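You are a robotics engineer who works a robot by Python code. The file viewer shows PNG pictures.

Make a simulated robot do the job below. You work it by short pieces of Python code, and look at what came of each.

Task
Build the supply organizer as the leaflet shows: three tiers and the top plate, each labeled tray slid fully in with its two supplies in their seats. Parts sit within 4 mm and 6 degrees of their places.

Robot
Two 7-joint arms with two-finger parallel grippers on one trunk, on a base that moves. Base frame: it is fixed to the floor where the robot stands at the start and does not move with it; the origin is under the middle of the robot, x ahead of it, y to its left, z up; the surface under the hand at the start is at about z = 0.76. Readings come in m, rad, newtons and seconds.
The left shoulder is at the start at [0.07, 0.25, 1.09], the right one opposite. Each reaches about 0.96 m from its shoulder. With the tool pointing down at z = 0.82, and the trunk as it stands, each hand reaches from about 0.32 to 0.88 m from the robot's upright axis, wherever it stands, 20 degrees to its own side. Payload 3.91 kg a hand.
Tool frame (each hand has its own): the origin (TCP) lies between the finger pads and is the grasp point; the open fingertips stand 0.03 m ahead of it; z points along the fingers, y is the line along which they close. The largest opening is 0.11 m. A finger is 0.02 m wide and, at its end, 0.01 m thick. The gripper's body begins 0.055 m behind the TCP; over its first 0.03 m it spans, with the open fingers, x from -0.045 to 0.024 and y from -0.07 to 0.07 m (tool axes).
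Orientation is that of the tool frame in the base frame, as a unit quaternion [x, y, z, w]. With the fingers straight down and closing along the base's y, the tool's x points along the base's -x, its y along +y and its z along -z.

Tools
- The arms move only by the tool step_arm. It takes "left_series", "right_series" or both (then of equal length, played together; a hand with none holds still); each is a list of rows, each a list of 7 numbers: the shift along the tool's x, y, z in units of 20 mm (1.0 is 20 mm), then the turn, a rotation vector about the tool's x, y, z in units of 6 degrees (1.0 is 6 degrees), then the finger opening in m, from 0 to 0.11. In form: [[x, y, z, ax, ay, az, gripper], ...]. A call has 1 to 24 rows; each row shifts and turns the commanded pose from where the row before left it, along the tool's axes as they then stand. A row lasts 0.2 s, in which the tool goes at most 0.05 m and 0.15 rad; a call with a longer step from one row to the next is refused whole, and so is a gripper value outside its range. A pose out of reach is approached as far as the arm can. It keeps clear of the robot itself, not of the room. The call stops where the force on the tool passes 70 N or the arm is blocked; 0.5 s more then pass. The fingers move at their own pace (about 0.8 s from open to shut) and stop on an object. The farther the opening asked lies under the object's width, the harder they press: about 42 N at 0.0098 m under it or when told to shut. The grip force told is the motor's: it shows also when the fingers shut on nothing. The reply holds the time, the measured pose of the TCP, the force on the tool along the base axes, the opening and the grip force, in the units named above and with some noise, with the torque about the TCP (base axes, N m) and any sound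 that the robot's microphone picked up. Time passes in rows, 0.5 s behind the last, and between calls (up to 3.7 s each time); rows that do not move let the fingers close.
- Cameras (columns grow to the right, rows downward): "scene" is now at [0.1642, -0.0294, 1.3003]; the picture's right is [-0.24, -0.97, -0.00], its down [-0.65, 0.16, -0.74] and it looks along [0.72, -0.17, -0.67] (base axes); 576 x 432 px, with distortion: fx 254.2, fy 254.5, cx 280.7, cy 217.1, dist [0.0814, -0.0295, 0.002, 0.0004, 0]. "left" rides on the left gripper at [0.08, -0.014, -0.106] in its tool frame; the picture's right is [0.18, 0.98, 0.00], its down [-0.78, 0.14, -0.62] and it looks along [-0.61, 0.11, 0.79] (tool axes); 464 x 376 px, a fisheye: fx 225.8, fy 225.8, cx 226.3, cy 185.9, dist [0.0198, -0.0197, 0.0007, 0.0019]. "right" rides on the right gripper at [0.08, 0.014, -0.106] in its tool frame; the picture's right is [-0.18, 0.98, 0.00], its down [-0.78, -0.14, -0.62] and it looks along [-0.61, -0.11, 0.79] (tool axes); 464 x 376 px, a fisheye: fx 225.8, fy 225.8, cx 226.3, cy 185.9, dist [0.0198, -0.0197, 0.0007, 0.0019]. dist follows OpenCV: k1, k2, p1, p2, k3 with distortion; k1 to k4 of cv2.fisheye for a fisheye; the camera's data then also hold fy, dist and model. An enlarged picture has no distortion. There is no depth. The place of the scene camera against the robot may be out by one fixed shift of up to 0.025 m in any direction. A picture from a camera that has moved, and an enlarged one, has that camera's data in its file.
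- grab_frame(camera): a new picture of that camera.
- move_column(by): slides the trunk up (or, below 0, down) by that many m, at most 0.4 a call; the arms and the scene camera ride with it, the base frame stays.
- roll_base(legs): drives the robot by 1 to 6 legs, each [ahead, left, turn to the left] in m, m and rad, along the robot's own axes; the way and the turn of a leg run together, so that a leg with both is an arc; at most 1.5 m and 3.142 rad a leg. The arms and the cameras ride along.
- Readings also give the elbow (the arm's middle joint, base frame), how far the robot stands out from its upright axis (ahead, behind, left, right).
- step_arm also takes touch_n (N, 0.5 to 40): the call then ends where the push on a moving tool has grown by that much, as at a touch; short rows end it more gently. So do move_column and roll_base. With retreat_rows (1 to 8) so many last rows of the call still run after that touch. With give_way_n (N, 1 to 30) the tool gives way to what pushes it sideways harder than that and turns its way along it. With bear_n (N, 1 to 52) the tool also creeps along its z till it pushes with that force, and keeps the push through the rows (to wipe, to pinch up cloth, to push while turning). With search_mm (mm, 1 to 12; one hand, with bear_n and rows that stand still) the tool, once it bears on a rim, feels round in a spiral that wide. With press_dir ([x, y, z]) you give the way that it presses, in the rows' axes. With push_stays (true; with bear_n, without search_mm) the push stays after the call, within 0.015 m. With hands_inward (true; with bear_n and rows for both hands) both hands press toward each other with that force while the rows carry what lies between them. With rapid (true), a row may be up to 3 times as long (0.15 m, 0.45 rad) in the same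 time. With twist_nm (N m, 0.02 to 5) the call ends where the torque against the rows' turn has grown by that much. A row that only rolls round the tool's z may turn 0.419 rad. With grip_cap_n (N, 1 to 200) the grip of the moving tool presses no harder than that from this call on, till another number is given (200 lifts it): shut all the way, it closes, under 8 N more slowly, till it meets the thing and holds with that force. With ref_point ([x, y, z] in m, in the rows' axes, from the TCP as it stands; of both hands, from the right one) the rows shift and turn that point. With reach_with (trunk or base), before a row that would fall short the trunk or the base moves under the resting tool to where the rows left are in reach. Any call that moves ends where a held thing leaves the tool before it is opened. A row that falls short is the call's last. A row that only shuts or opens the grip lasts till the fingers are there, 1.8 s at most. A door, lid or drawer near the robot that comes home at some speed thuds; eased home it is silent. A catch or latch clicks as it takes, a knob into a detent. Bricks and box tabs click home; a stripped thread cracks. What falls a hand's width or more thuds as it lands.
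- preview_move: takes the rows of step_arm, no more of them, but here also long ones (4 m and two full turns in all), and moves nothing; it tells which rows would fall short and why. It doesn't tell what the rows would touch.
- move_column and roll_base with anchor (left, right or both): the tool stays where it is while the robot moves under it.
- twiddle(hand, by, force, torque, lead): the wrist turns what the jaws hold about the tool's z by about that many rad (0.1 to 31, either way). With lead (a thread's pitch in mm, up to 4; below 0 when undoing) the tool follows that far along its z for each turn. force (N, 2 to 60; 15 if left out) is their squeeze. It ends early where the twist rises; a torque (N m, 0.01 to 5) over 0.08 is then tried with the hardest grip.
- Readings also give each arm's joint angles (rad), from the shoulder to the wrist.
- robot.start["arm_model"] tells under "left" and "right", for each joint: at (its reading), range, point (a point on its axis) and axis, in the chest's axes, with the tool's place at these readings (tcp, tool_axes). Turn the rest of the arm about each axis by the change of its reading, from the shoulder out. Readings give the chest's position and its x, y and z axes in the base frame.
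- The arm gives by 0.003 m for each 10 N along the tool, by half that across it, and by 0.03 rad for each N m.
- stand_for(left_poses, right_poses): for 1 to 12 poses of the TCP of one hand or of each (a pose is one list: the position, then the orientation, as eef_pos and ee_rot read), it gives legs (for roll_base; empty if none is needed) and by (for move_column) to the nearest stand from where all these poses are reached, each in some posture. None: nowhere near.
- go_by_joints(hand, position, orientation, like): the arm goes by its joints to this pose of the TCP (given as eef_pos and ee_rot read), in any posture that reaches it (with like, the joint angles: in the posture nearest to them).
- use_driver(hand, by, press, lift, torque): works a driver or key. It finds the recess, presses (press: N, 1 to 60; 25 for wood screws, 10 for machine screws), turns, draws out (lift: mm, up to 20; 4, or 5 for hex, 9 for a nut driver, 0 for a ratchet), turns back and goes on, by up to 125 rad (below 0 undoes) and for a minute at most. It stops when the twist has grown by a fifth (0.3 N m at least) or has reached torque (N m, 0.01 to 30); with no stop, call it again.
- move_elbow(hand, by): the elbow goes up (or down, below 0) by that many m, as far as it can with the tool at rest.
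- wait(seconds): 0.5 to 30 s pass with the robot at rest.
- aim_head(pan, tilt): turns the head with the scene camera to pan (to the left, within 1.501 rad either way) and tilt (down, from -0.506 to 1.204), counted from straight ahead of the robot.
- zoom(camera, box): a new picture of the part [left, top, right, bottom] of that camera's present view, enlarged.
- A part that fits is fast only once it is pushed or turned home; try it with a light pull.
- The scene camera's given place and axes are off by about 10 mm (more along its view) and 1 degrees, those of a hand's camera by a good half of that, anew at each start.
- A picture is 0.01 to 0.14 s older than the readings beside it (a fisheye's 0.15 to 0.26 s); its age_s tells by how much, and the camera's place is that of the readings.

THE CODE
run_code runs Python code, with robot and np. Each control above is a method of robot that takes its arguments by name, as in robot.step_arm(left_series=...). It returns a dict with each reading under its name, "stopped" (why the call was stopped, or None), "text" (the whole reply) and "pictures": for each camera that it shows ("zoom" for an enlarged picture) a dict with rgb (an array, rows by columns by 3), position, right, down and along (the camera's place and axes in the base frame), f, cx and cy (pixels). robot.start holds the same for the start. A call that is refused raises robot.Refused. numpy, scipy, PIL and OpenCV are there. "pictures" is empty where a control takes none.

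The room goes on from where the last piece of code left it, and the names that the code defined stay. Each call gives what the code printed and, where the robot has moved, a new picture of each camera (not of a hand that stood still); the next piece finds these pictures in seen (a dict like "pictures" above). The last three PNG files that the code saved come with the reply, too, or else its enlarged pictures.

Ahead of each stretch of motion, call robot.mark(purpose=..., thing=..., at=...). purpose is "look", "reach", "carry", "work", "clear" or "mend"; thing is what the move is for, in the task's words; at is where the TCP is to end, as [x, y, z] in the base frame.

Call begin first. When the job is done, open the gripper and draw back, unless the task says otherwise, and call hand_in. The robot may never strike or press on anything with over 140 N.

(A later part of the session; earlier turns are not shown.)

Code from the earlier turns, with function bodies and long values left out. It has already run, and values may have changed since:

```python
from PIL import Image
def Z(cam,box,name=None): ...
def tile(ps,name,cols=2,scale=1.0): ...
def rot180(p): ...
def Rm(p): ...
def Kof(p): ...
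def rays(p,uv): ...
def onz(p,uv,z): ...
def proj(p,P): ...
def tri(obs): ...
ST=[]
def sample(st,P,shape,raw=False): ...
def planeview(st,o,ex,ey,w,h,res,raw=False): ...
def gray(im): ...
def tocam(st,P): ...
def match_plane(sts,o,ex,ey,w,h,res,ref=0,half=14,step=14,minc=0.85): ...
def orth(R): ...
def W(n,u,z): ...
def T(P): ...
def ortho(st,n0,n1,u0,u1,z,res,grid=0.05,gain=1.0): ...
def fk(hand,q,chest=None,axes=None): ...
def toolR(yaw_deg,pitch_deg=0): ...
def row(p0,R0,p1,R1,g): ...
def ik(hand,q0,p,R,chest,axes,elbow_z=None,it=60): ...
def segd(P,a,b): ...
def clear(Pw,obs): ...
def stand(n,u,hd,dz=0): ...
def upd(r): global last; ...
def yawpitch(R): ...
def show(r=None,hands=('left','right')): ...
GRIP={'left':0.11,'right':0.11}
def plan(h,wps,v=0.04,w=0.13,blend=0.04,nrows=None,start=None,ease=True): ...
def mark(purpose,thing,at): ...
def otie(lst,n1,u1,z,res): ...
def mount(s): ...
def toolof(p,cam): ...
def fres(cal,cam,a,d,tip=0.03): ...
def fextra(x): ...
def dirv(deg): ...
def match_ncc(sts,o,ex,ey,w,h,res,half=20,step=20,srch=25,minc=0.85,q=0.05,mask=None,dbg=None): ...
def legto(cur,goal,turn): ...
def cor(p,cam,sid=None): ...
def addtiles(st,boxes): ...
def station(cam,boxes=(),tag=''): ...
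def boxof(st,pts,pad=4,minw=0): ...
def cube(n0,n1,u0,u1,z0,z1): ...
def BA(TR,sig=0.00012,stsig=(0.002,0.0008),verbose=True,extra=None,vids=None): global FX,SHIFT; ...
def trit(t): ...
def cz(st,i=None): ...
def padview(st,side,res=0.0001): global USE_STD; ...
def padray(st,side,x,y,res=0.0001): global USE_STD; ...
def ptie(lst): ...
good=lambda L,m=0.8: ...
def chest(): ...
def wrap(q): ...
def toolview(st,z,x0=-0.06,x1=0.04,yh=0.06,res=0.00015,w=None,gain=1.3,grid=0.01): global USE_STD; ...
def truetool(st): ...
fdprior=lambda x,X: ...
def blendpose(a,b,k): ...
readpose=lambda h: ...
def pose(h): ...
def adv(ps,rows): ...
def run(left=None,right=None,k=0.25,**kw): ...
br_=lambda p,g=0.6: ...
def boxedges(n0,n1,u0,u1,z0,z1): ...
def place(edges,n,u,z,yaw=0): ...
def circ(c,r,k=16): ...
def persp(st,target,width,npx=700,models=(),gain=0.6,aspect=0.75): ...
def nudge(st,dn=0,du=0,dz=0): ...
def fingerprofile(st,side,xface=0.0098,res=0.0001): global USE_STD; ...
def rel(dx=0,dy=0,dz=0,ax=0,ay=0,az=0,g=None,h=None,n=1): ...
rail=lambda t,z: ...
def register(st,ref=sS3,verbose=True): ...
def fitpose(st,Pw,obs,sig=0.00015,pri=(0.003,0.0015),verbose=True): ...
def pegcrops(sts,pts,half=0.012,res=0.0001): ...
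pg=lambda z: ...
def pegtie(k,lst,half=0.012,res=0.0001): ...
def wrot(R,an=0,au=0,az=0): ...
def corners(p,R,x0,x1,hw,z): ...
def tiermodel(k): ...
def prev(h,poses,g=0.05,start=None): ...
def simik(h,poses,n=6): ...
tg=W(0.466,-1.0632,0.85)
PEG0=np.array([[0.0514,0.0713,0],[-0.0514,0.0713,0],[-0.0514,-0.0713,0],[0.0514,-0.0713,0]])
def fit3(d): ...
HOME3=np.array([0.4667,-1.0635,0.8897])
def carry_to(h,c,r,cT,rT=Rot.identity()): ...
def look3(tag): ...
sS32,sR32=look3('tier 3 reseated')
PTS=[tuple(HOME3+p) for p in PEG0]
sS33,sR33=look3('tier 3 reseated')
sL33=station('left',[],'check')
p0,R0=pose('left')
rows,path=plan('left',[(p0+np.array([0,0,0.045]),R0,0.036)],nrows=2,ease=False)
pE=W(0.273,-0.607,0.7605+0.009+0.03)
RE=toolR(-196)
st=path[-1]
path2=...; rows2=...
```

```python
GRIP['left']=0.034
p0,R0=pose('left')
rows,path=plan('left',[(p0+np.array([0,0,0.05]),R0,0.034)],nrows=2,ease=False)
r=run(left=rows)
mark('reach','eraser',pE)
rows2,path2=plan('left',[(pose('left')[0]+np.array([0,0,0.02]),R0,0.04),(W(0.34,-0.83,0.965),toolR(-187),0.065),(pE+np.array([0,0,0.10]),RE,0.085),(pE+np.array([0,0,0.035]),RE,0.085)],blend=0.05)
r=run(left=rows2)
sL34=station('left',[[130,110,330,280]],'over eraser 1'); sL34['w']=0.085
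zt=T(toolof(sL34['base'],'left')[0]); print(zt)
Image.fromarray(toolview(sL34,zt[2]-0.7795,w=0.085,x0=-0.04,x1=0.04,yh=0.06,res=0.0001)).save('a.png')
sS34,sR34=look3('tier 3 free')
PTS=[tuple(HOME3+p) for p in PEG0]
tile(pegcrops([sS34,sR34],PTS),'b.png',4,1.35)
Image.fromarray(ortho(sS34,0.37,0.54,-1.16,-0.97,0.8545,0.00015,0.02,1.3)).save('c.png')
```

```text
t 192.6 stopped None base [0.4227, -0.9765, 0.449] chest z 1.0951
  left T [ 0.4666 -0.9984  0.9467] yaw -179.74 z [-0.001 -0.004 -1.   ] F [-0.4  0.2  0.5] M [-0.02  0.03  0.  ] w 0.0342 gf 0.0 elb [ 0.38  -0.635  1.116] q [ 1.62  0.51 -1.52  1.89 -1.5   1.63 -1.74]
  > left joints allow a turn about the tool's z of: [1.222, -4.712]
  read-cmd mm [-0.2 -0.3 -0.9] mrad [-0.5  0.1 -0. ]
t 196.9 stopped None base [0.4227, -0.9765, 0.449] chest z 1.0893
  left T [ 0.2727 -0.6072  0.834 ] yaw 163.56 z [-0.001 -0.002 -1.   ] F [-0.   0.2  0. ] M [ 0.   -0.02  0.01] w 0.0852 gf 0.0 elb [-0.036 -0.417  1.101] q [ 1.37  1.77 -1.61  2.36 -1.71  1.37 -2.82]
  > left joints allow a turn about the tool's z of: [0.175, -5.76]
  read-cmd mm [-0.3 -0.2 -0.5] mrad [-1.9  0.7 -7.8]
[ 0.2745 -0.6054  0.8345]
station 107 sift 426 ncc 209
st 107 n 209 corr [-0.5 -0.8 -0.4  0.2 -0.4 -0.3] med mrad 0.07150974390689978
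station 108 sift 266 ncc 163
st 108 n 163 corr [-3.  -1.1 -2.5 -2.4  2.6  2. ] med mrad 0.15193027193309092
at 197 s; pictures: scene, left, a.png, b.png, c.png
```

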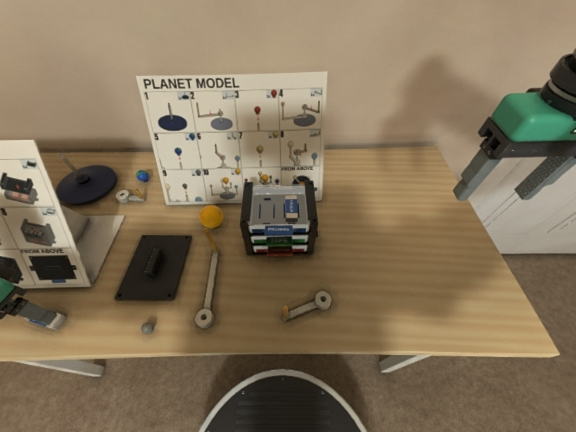

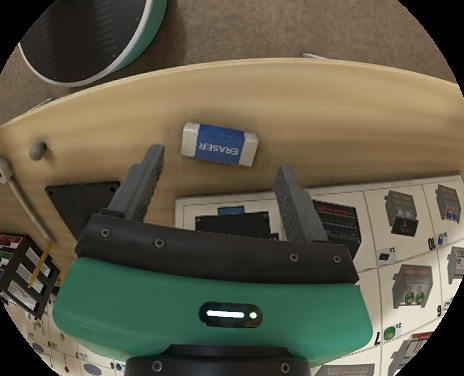

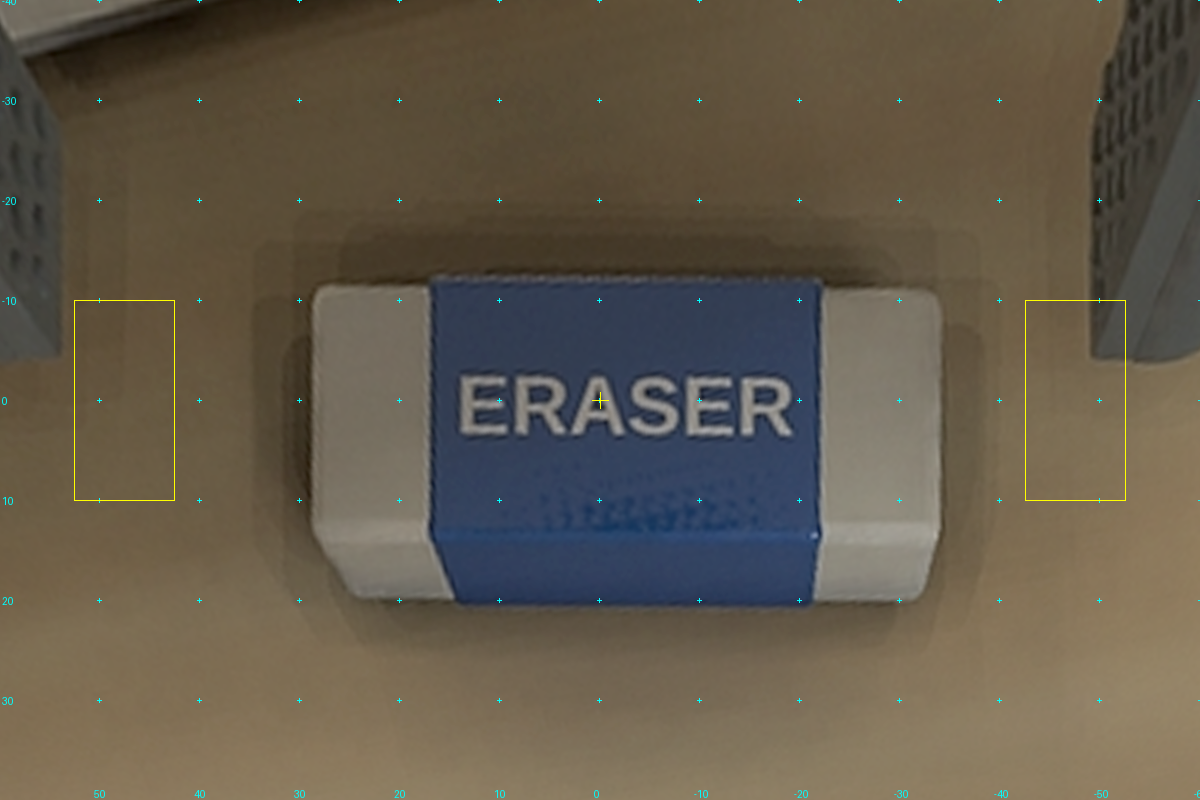

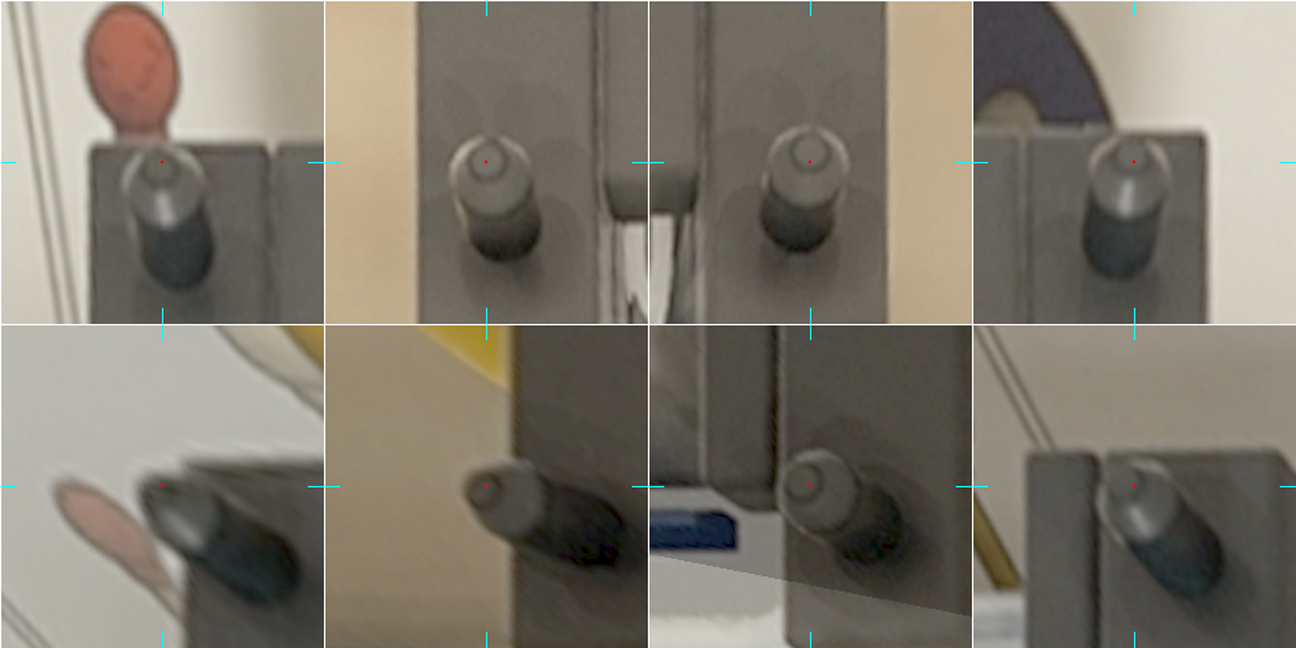

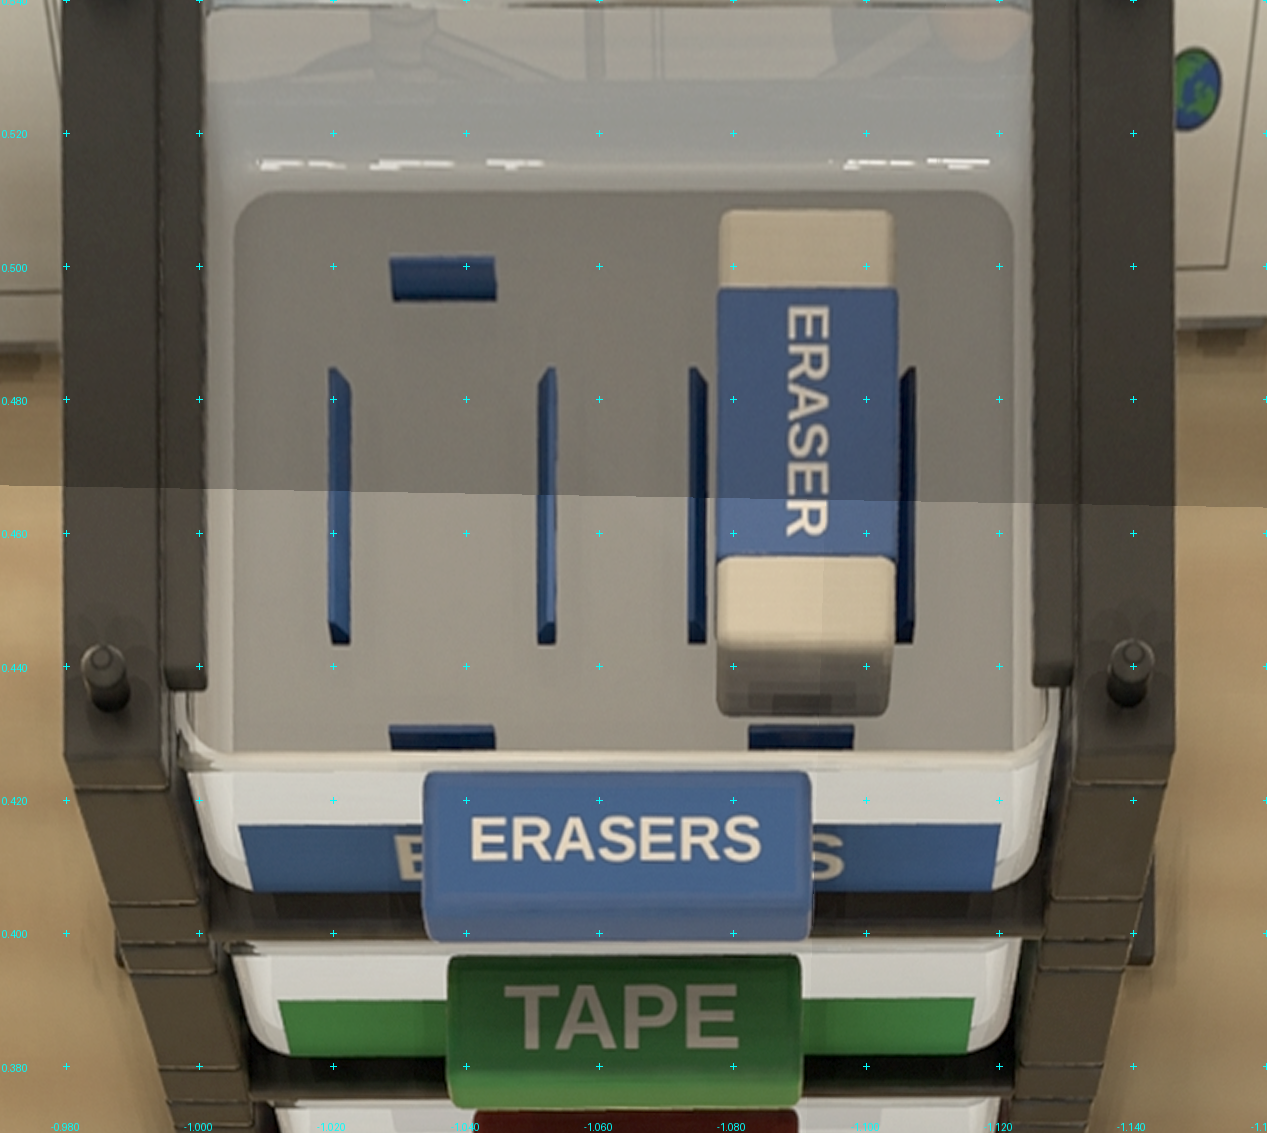

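```python
r=run(left=rel(dx=0.0007,dy=-0.0028,dz=0.022,g=0.080)+rel(dz=0.0135,g=0.073),touch_n=5)
if not r['stopped']:
    r=run(left=rel(g=0.056))
sL35=station('left',[[150,120,310,250]],'eraser 1 grasped'); sL35['w']=0.062
zt=T(toolof(sL35['base'],'left')[0]); print(zt)
Image.fromarray(toolview(sL35,zt[2]-0.7795,w=0.062,x0=-0.03,x1=0.04,yh=0.05,res=0.0001)).save('a.png')
```

```text
t 198.8 stopped None base [0.4227, -0.9765, 0.449] chest z 1.0893
  left T [ 0.2731 -0.6104  0.7978] yaw 163.78 z [ 0.004 -0.001 -1.   ] F [-0.4 -0.5  0.9] M [ 0.02  0.   -0.02] w 0.0727 gf 0.1 elb [-0.024 -0.411  1.098] q [ 1.3   1.74 -1.68  2.34 -1.8   1.27 -2.78]
  > left joints allow a turn about the tool's z of: [0.175, -5.76]
  read-cmd mm [ 1.6 -0.8 -1.1] mrad [-1.  -3.9 -1.8]
t 199.8 stopped None base [0.4227, -0.9765, 0.449] chest z 1.0893
  left T [ 0.2726 -0.6106  0.798 ] yaw 163.78 z [ 0.004 -0.001 -1.   ] F [-0.8 -0.4  0.3] M [ 0.02  0.04 -0.02] w 0.0629 gf 26.3 elb [-0.026 -0.413  1.102] q [ 1.3   1.74 -1.68  2.34 -1.8   1.27 -2.78]
  > left joints allow a turn about the tool's z of: [0.175, -5.76]
  read-cmd mm [ 0.7 -0.8 -0.6] mrad [-0.7 -2.9 -1.4]
[ 0.2726 -0.6084  0.7978]
at 200 s; pictures: scene, left, a.png
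```

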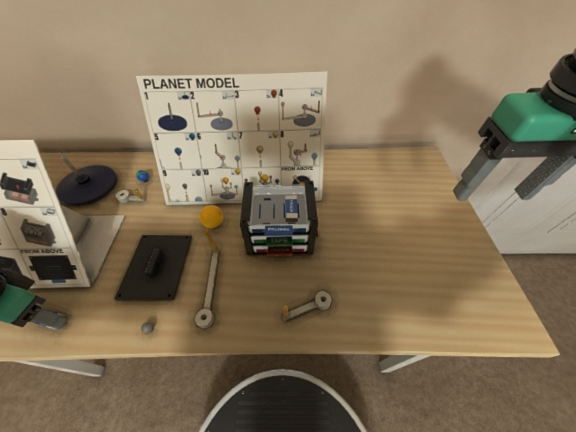

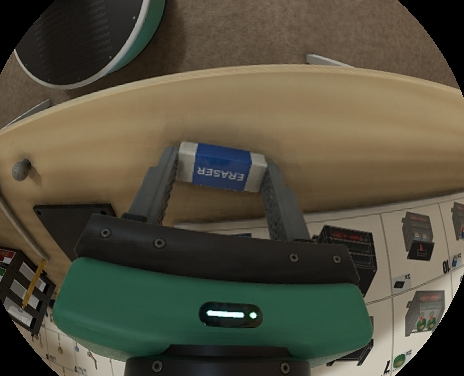

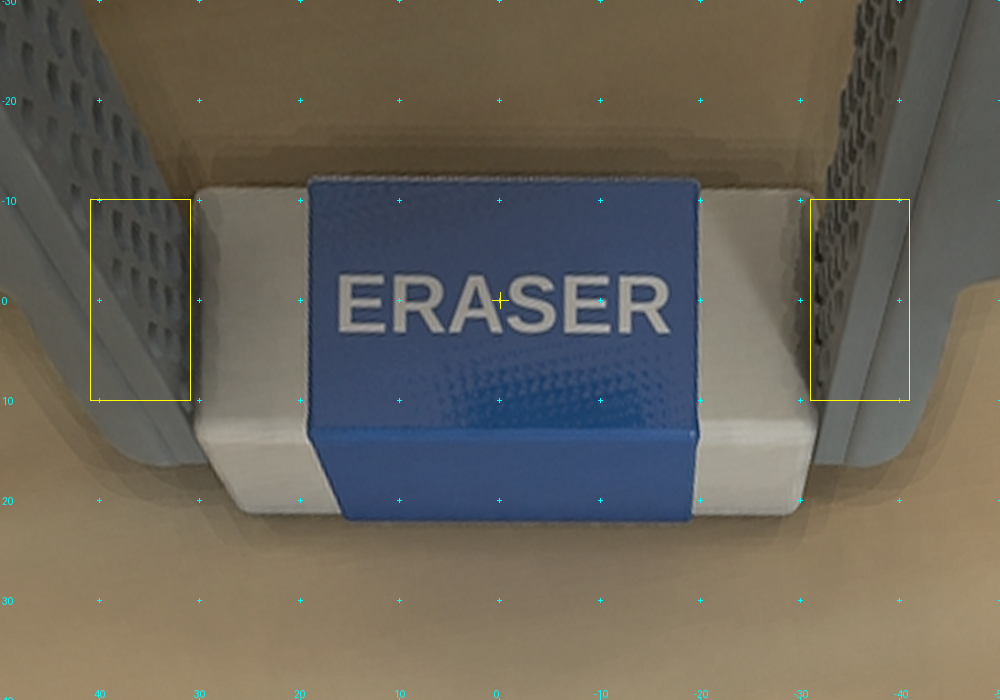

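```python
p0,R0=pose('left')
pS=W(0.466+0.001,-1.0365-0.0015,0.8493+0.039); RS=toolR(-90)
mark('carry','eraser',pS)
rows,path=plan('left',[(p0+np.array([0,0,0.06]),toolR(-192),0.056),(W(0.31,-0.78,0.945),toolR(-150),0.056),(pS+np.array([0,0,0.082]),RS,0.056),(pS+np.array([0,0,0.022]),RS,0.056)],blend=0.035,v=0.042,w=0.135)
print(len(rows)); print(np.array([T(p) for p,_ in path]).round(3))
r=run(left=rows)
sL36=station('left',[[130,110,330,280]],'eraser 1 hover'); sL36['w']=0.062
zt=T(toolof(sL36['base'],'left')[0]); print(zt)
a=toolview(sL36,zt[2]-0.855,w=0.062,x0=-0.04,x1=0.05,yh=0.05,res=0.0001)
b=toolview(sL36,0.020,w=0.062,x0=-0.04,x1=0.05,yh=0.05,res=0.0001)
tile([a,b],'a.png',2)
sS36,sR36=look3('eraser 1 hover')
Image.fromarray(persp(sS36,W(0.466,-1.04,0.87),0.16,1000,gain=0.7)).save('b.png')
Image.fromarray(persp(sR36,W(0.466,-1.04,0.87),0.16,1000,gain=0.6)).save('c.png')
```

```text
18
[[ 0.272 -0.61   0.821]
 [ 0.274 -0.616  0.853]
 [ 0.279 -0.642  0.875]
 [ 0.286 -0.672  0.89 ]
 [ 0.293 -0.703  0.906]
 [ 0.299 -0.733  0.921]
 [ 0.307 -0.763  0.936]
 [ 0.32  -0.794  0.946]
 [ 0.338 -0.826  0.95 ]
 [ 0.357 -0.858  0.953]
 [ 0.377 -0.89   0.956]
 [ 0.396 -0.922  0.959]
 [ 0.416 -0.954  0.962]
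 [ 0.435 -0.986  0.965]
 [ 0.455 -1.018  0.967]
 [ 0.466 -1.037  0.952]
 [ 0.467 -1.038  0.924]
 [ 0.467 -1.038  0.91 ]]
t 204.6 stopped None base [0.4227, -0.9765, 0.449] chest z 1.0871
  left T [ 0.4674 -1.0386  0.9115] yaw -90.21 z [-0.001  0.002 -1.   ] F [ 0.1  0.3 -0.3] M [ 0.   -0.01  0.02] w 0.0629 gf 25.5 elb [ 0.392 -0.674  1.095] q [ 1.58  0.41 -1.54  1.84 -1.55  1.6  -0.14]
  > left joints allow a turn about the tool's z of: [2.793, -3.142]
  read-cmd mm [ 0.4 -0.6  1.2] mrad [ 1.7  1.1 -3.7]
[ 0.4679 -1.0365  0.9136]
station 111 sift 205 ncc 93
st 111 n 93 corr [-0.7 -0.8 -0.4  0.3 -0.2 -0.4] med mrad 0.09004249337487176
station 112 sift 184 ncc 113
st 112 n 113 corr [-1.3 -0.6 -2.7 -3.5  2.4  1. ] med mrad 0.12332034878305474
at 205 s; pictures: scene, left, a.png, b.png, c.png
```

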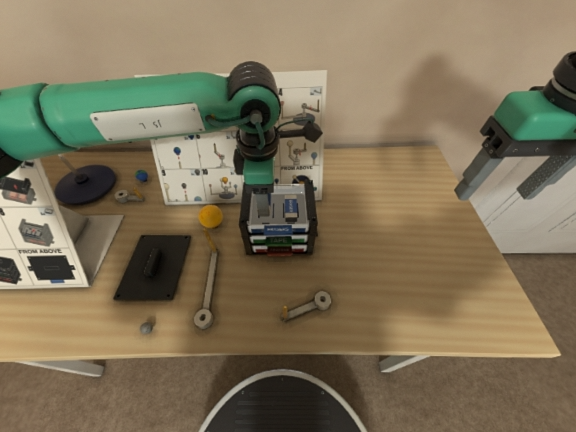

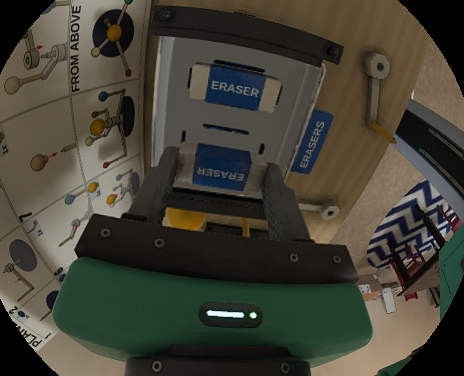

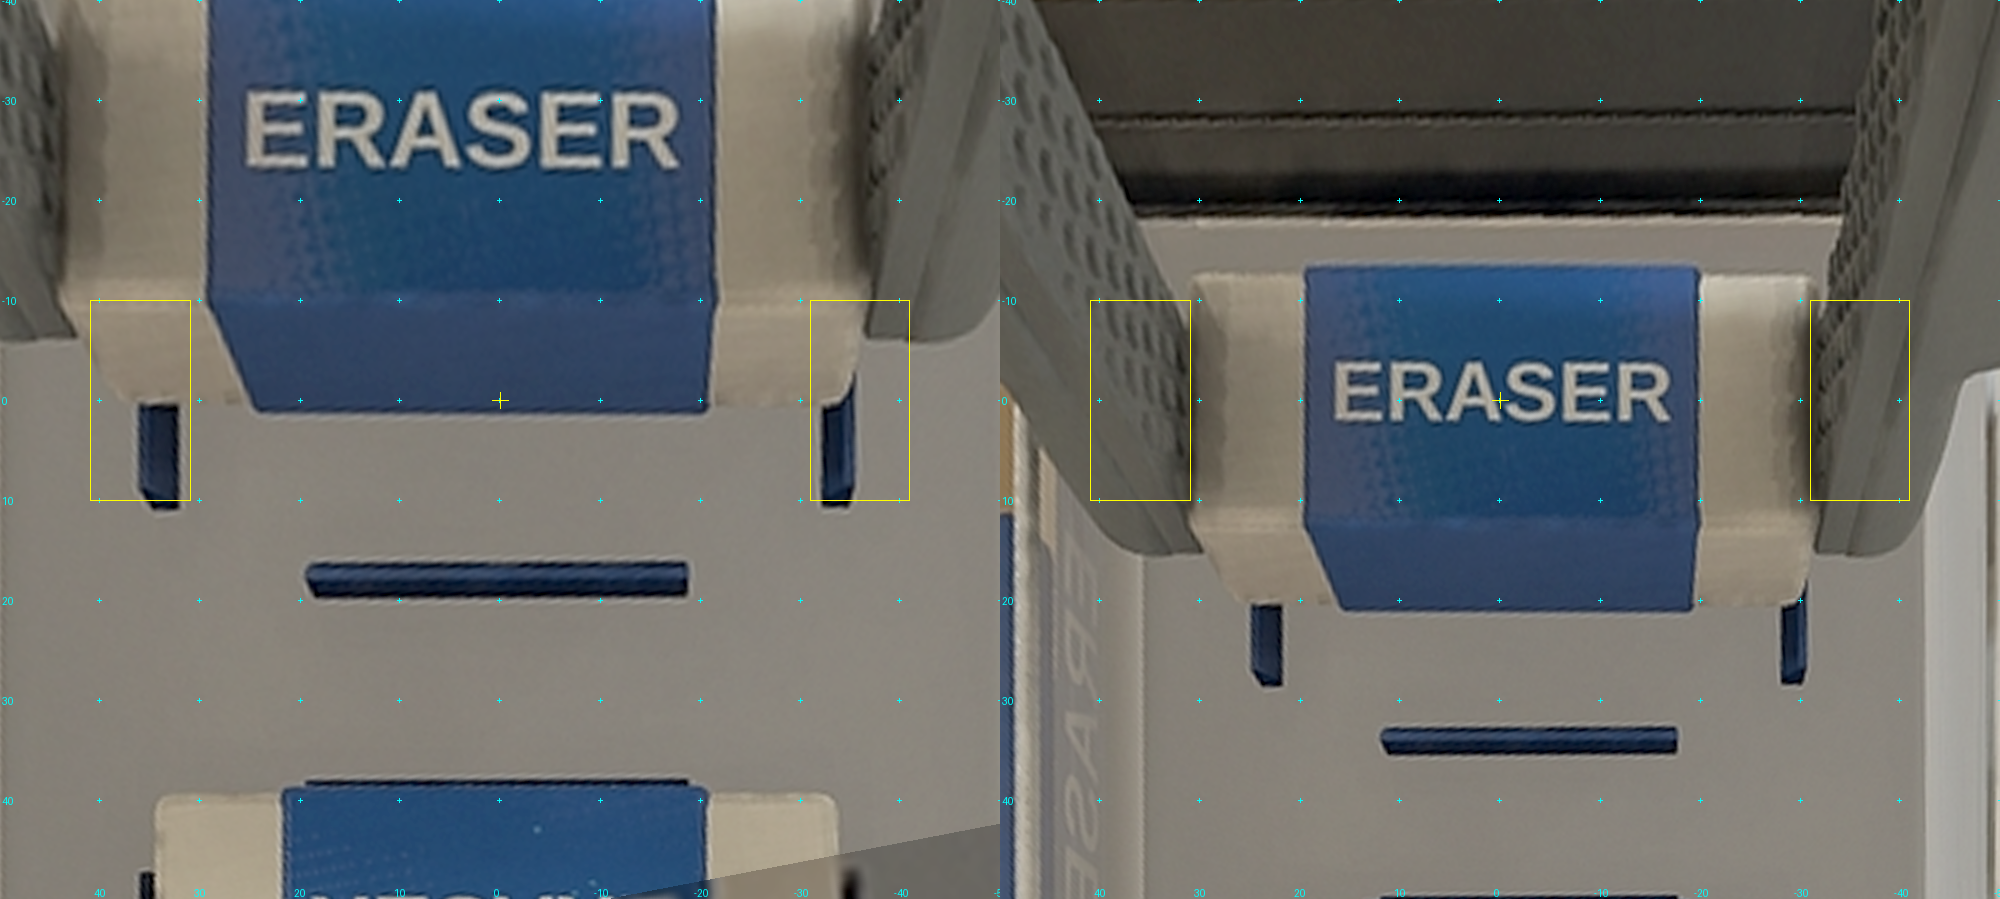

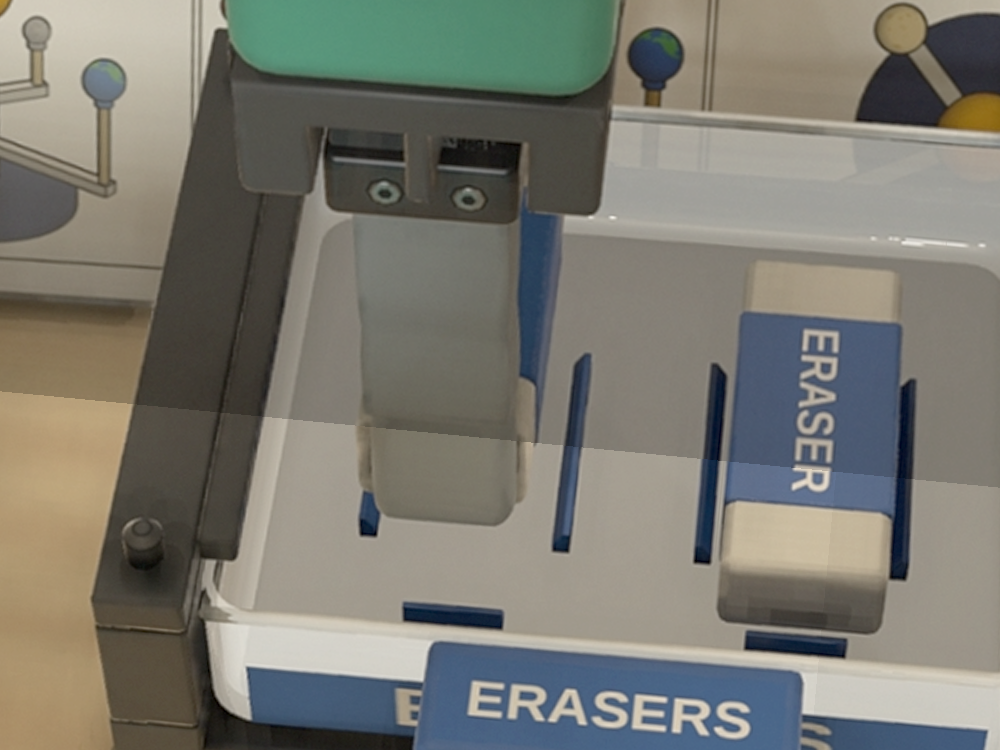

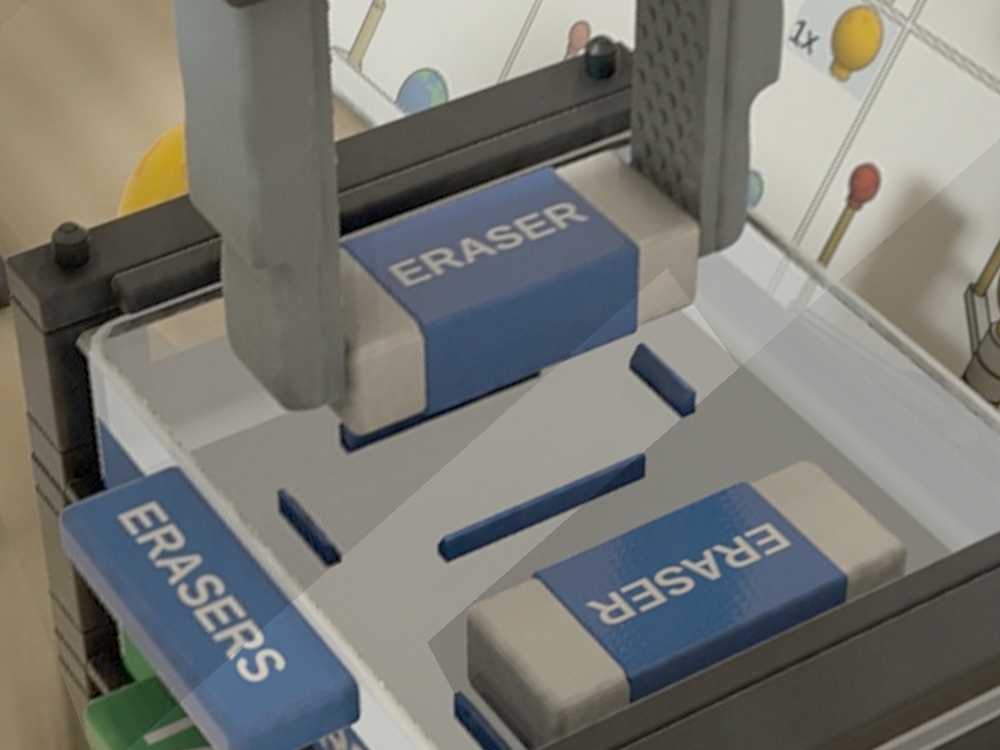

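```python
r=run(left=rel(dx=0.0013,dy=0.0006,dz=0.012,g=0.056)+rel(dz=0.015,g=0.056,n=2),touch_n=4)
sL37=station('left',[[130,110,330,280]],'eraser 1 down'); sL37['w']=0.062
zt=T(toolof(sL37['base'],'left')[0]); print(zt)
a=toolview(sL37,0.0335,w=0.062,x0=-0.04,x1=0.05,yh=0.05,res=0.0001)
Image.fromarray(a).save('a.png')
sS37,sR37=look3('eraser 1 down')
Image.fromarray(persp(sS37,W(0.466,-1.04,0.87),0.16,1000,gain=0.7)).save('b.png')
Image.fromarray(persp(sR37,W(0.466,-1.04,0.87),0.16,1000,gain=0.6)).save('c.png')
```

```text
t 206.5 stopped stopped in row 3 (left hand): the force on the tool changed by as much as was asked; the commanded pose now lies on the row's line, as far along as the tool got base [0.4227, -0.9765, 0.449] chest z 1.0871
  left T [ 0.4674 -1.0395  0.886 ] yaw -90.21 z [-0.001  0.002 -1.   ] F [-0.4 -0.5 -0.4] M [ 0.   -0.04  0.03] w 0.0629 gf 25.3 elb [ 0.395 -0.673  1.079] q [ 1.55  0.41 -1.57  1.84 -1.6   1.57 -0.13]
  > left joints allow a turn about the tool's z of: [2.793, -3.142]
  > stopped in row 3 (left hand): the force on the tool changed by as much as was asked; the commanded pose now lies on the row's line, as far along as the tool got
  read-cmd mm [ 0.9 -0.1  2.4] mrad [ 1.3  0.8 -2.8]
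[ 0.4671 -1.0379  0.8865]
station 114 sift 268 ncc 128
st 114 n 128 corr [-0.4 -0.8 -0.2  0.4 -0.5 -0.5] med mrad 0.08445869368017014
station 115 sift 196 ncc 109
st 115 n 109 corr [-1.4 -0.6 -2.6 -3.4  2.5  0.9] med mrad 0.12375948695622072
at 206 s; pictures: scene, left, a.png, b.png, c.png
```

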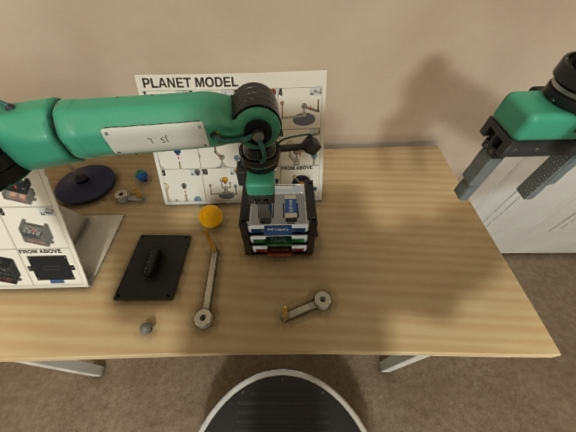

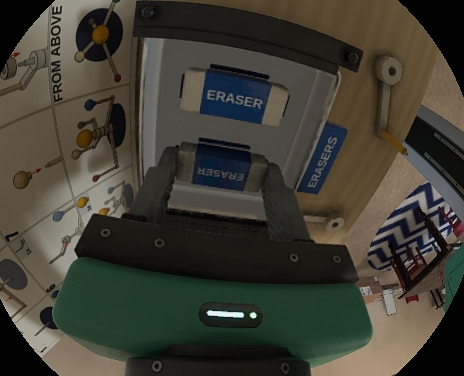

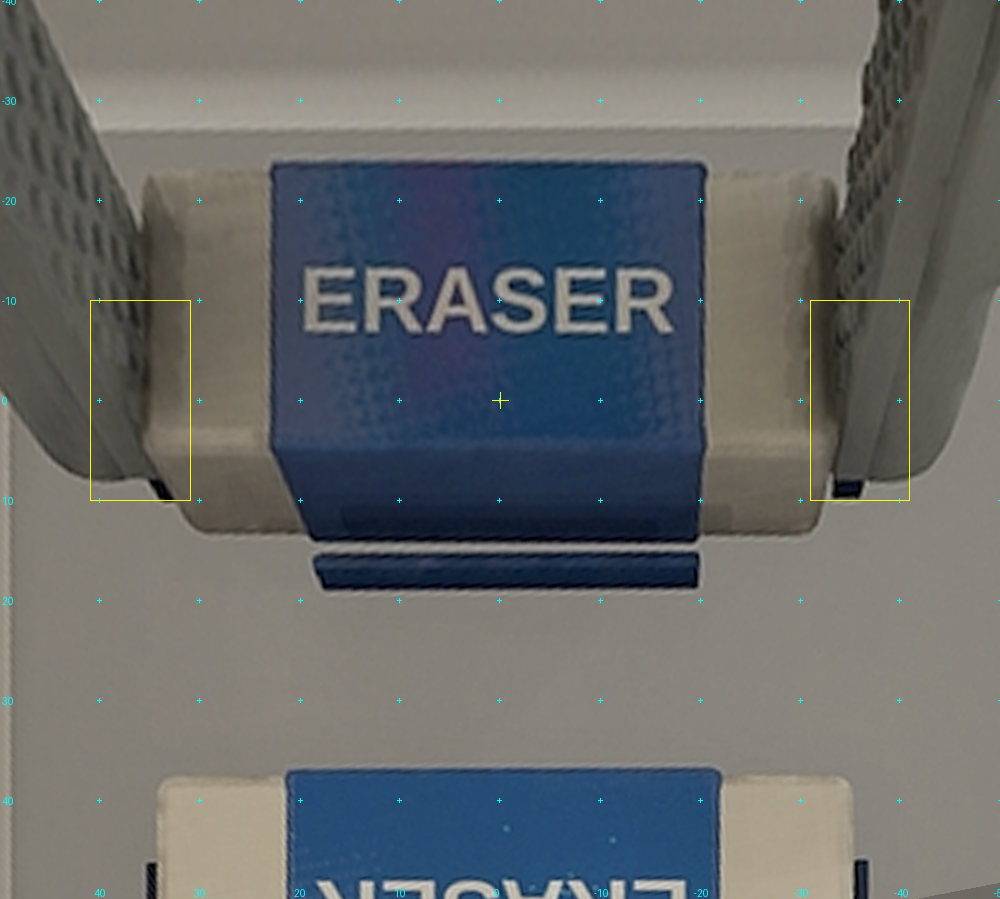

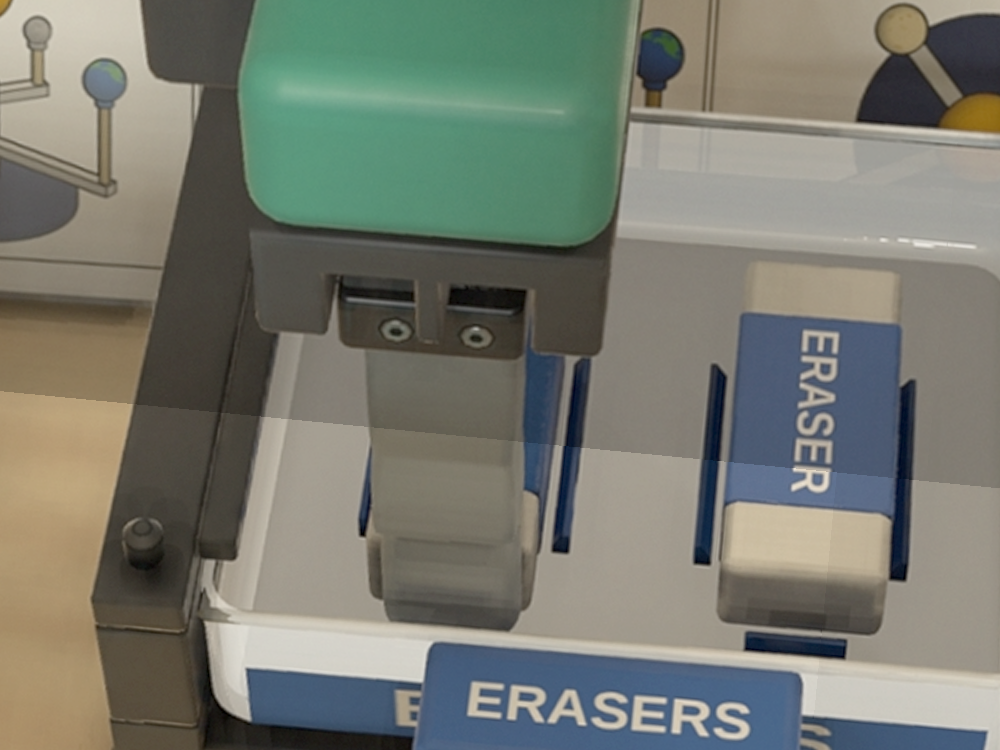

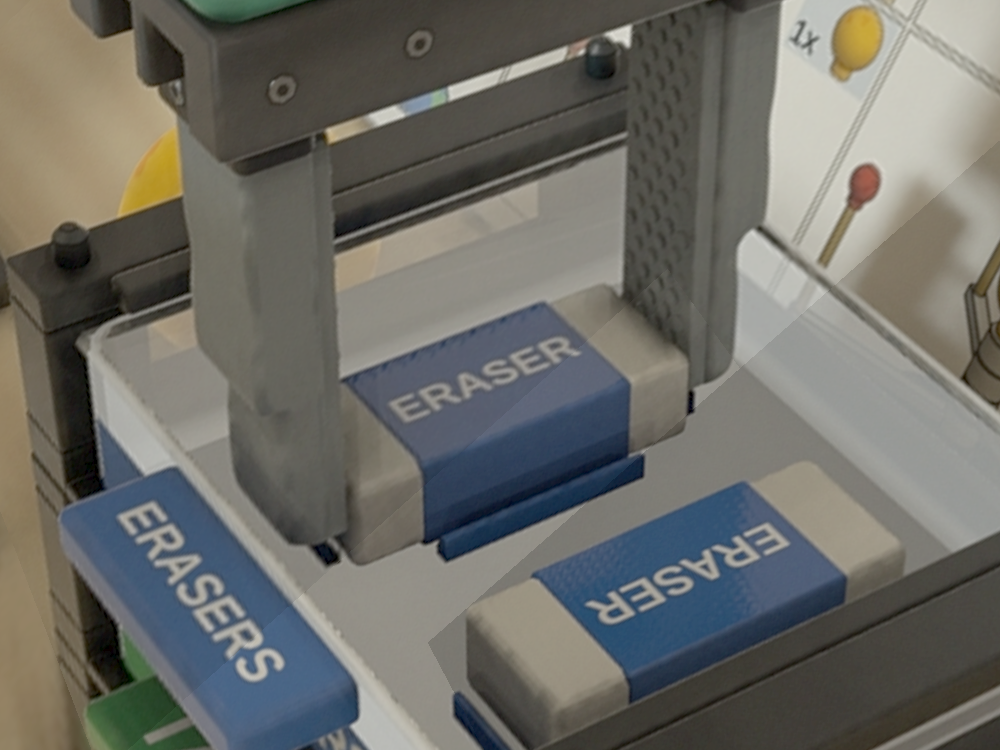

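```python
p0,R0=pose('left')
mark('clear','eraser',p0+np.array([0,0,0.06]))
r=run(left=rel(g=0.069)+rel(g=0.069)+rel(dz=-0.022,g=0.069)+rel(dz=-0.038,g=0.069))
pP=W(0.3844,-0.782,0.8005); RP=toolR(-181.9)
mark('reach','top plate',pP)
p0,R0=pose('left')
rows,path=plan('left',[(p0+W(-0.005,0.015,0.015),toolR(-95),0.066),(W(0.40,-0.85,0.945),toolR(-155),0.05),(pP+np.array([0,0,0.085]),RP,0.04),(pP+np.array([0,0,0.028]),RP,0.04)],blend=0.04,v=0.04,w=0.135)
print(len(rows)); print(np.array([T(p) for p,_ in path]).round(3))
r=run(left=rows)
sL38=station('left',[[150,120,310,280],[130,40,320,160]],'over plate'); sL38['w']=0.04
zt=T(toolof(sL38['base'],'left')[0]); print(zt)
Image.fromarray(toolview(sL38,zt[2]-0.785,w=0.04,x0=-0.05,x1=0.05,yh=0.04,res=0.0001)).save('a.png')
sS38,sR38=look3('erasers in')
tile([persp(sS38,tg,0.22,950,gain=0.7),persp(sR38,tg,0.24,950,gain=0.6)],'b.png',2)
```

```text
t 207.9 stopped None base [0.4227, -0.9765, 0.449] chest z 1.0871
  left T [ 0.4661 -1.0394  0.9456] yaw -90.21 z [-0.004  0.002 -1.   ] F [0.7 0.1 1.4] M [ 0.02  0.   -0.04] w 0.0687 gf 0.1 elb [ 0.39  -0.676  1.111] q [ 1.62  0.4  -1.5   1.84 -1.5   1.64 -0.13]
  > left joints allow a turn about the tool's z of: [2.793, -3.142]
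  read-cmd mm [-1.3  0.3 -0.4] mrad [0.6 2.8 0. ]
15
[[ 0.464 -1.03   0.955]
 [ 0.458 -1.012  0.958]
 [ 0.447 -0.983  0.957]
 [ 0.439 -0.961  0.955]
 [ 0.432 -0.939  0.953]
 [ 0.424 -0.917  0.951]
 [ 0.416 -0.895  0.949]
 [ 0.408 -0.873  0.946]
 [ 0.402 -0.852  0.939]
 [ 0.396 -0.832  0.928]
 [ 0.392 -0.813  0.913]
 [ 0.387 -0.793  0.89 ]
 [ 0.385 -0.783  0.866]
 [ 0.384 -0.782  0.842]
 [ 0.384 -0.782  0.828]]
t 212.1 stopped None base [0.4227, -0.9765, 0.449] chest z 1.0941
  left T [ 0.3824 -0.7812  0.8271] yaw 178.17 z [ 0.005 -0.005 -1.   ] F [-0.  -0.1  0.1] M [ 0.    0.01 -0.01] w 0.0394 gf 0.1 elb [ 0.2   -0.457  1.053] q [ 1.33  1.14 -1.53  2.25 -1.77  1.48 -2.06]
  > left joints allow a turn about the tool's z of: [0.873, -5.061]
  read-cmd mm [-2.   0.8 -1.4] mrad [-5.3 -4.9  1.3]
[ 0.3837 -0.78    0.8279]
station 117 sift 409 ncc 209
st 117 n 209 corr [-0.5 -0.7 -0.3  0.2 -0.3 -0.2] med mrad 0.06871876778358359
station 118 sift 267 ncc 162
st 118 n 162 corr [-1.7  0.8 -1.8 -4.2  2.3  1.4] med mrad 0.16182807933643897
at 212 s; pictures: scene, left, a.png, b.png
```

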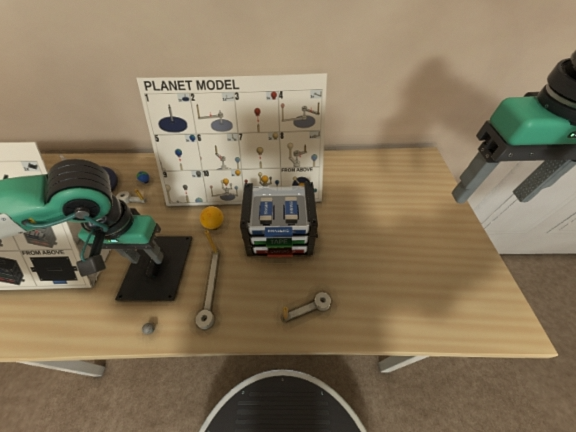

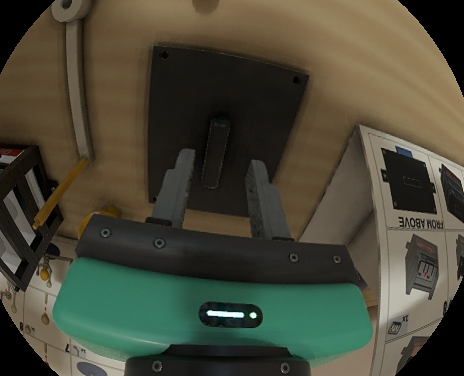

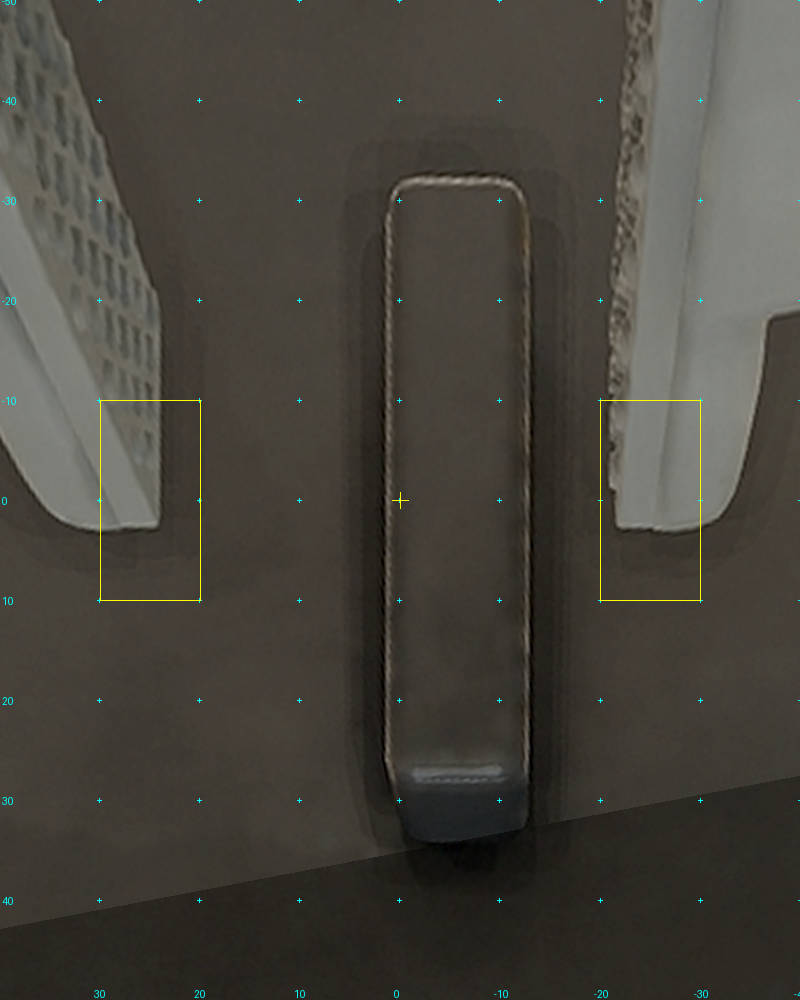

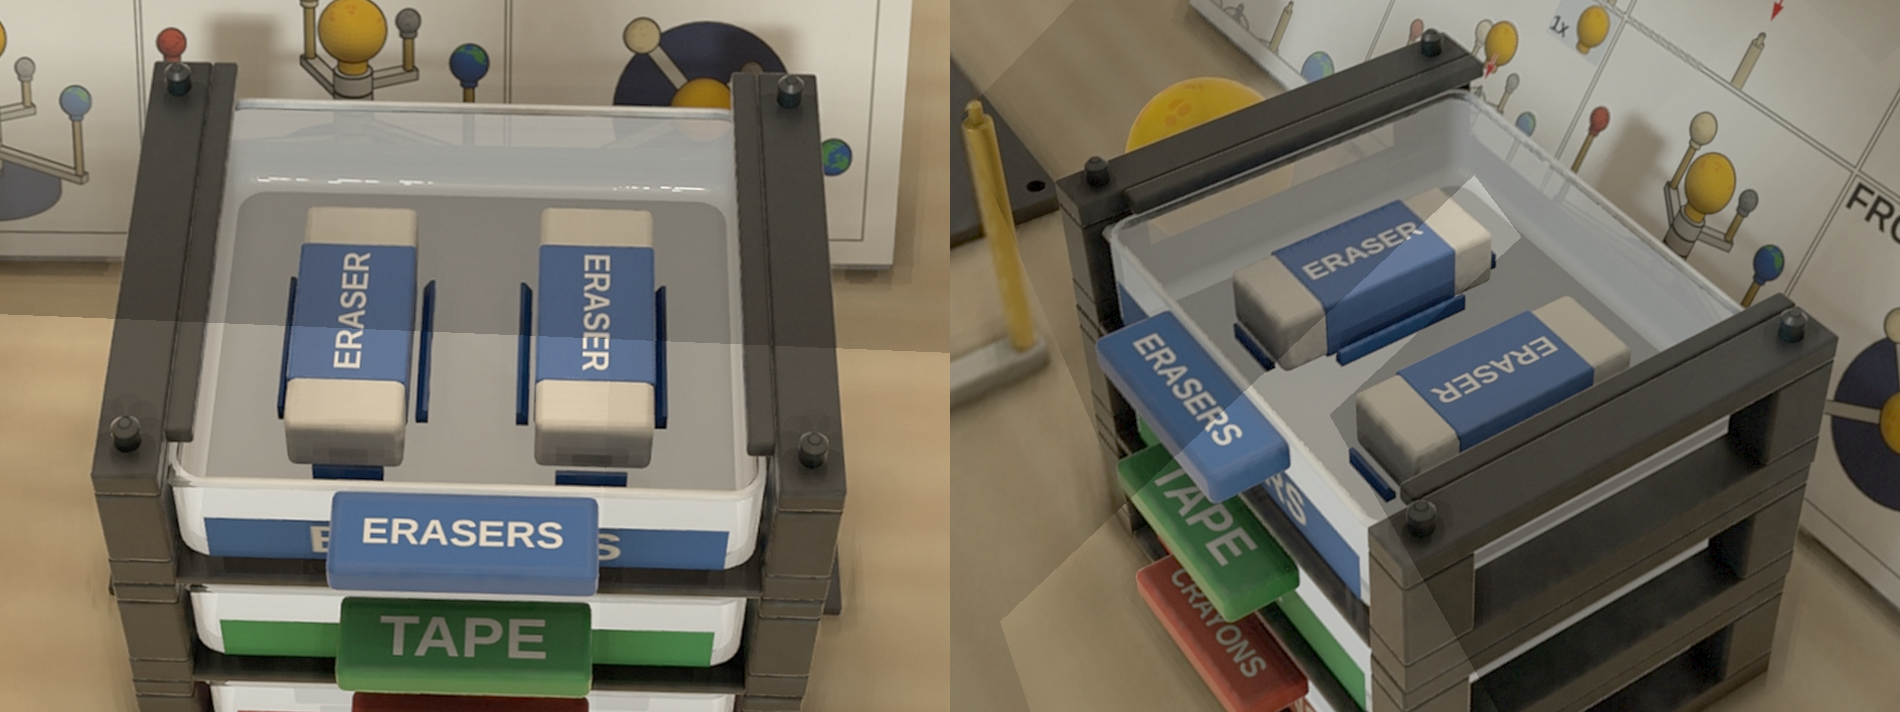

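```python
for s in ST[:32]: print(s['id'],s['cam'],s['tag'],len(s['tiles']))
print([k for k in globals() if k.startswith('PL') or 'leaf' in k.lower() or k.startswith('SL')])
ps=addtiles(sL38,[[395,215,464,300],[400,270,464,350]])
tile(ps,'a.png',2)
```

```text
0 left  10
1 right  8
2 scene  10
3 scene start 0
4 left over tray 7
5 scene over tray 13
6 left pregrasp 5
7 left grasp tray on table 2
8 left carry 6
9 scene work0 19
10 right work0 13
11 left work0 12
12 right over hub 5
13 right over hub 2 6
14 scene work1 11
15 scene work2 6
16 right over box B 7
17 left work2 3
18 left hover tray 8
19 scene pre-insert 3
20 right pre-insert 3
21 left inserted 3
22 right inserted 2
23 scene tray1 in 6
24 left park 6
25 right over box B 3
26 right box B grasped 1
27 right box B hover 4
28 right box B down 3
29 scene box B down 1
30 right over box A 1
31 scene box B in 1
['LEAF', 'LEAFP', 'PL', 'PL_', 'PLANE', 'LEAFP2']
at 212 s; pictures: a.png
```

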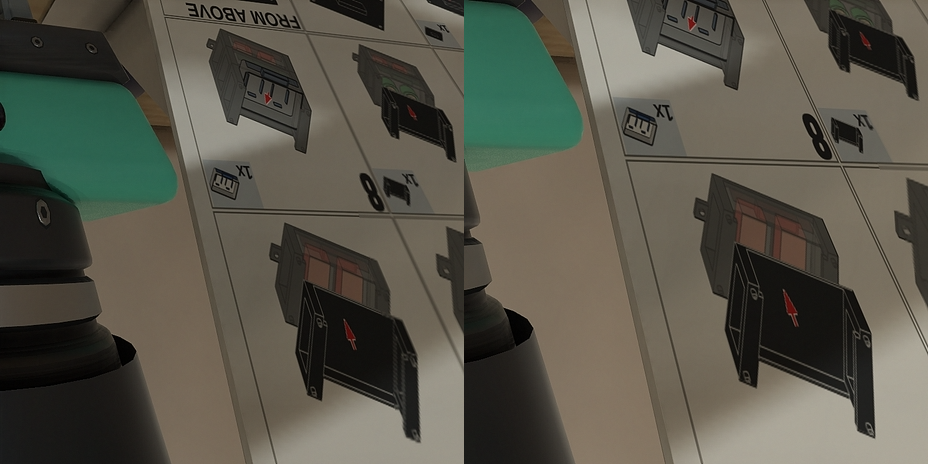

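```python
tile(ST[2]['tiles'],'a.png',4,0.8)
```

```text
at 212 s; pictures: a.png
```

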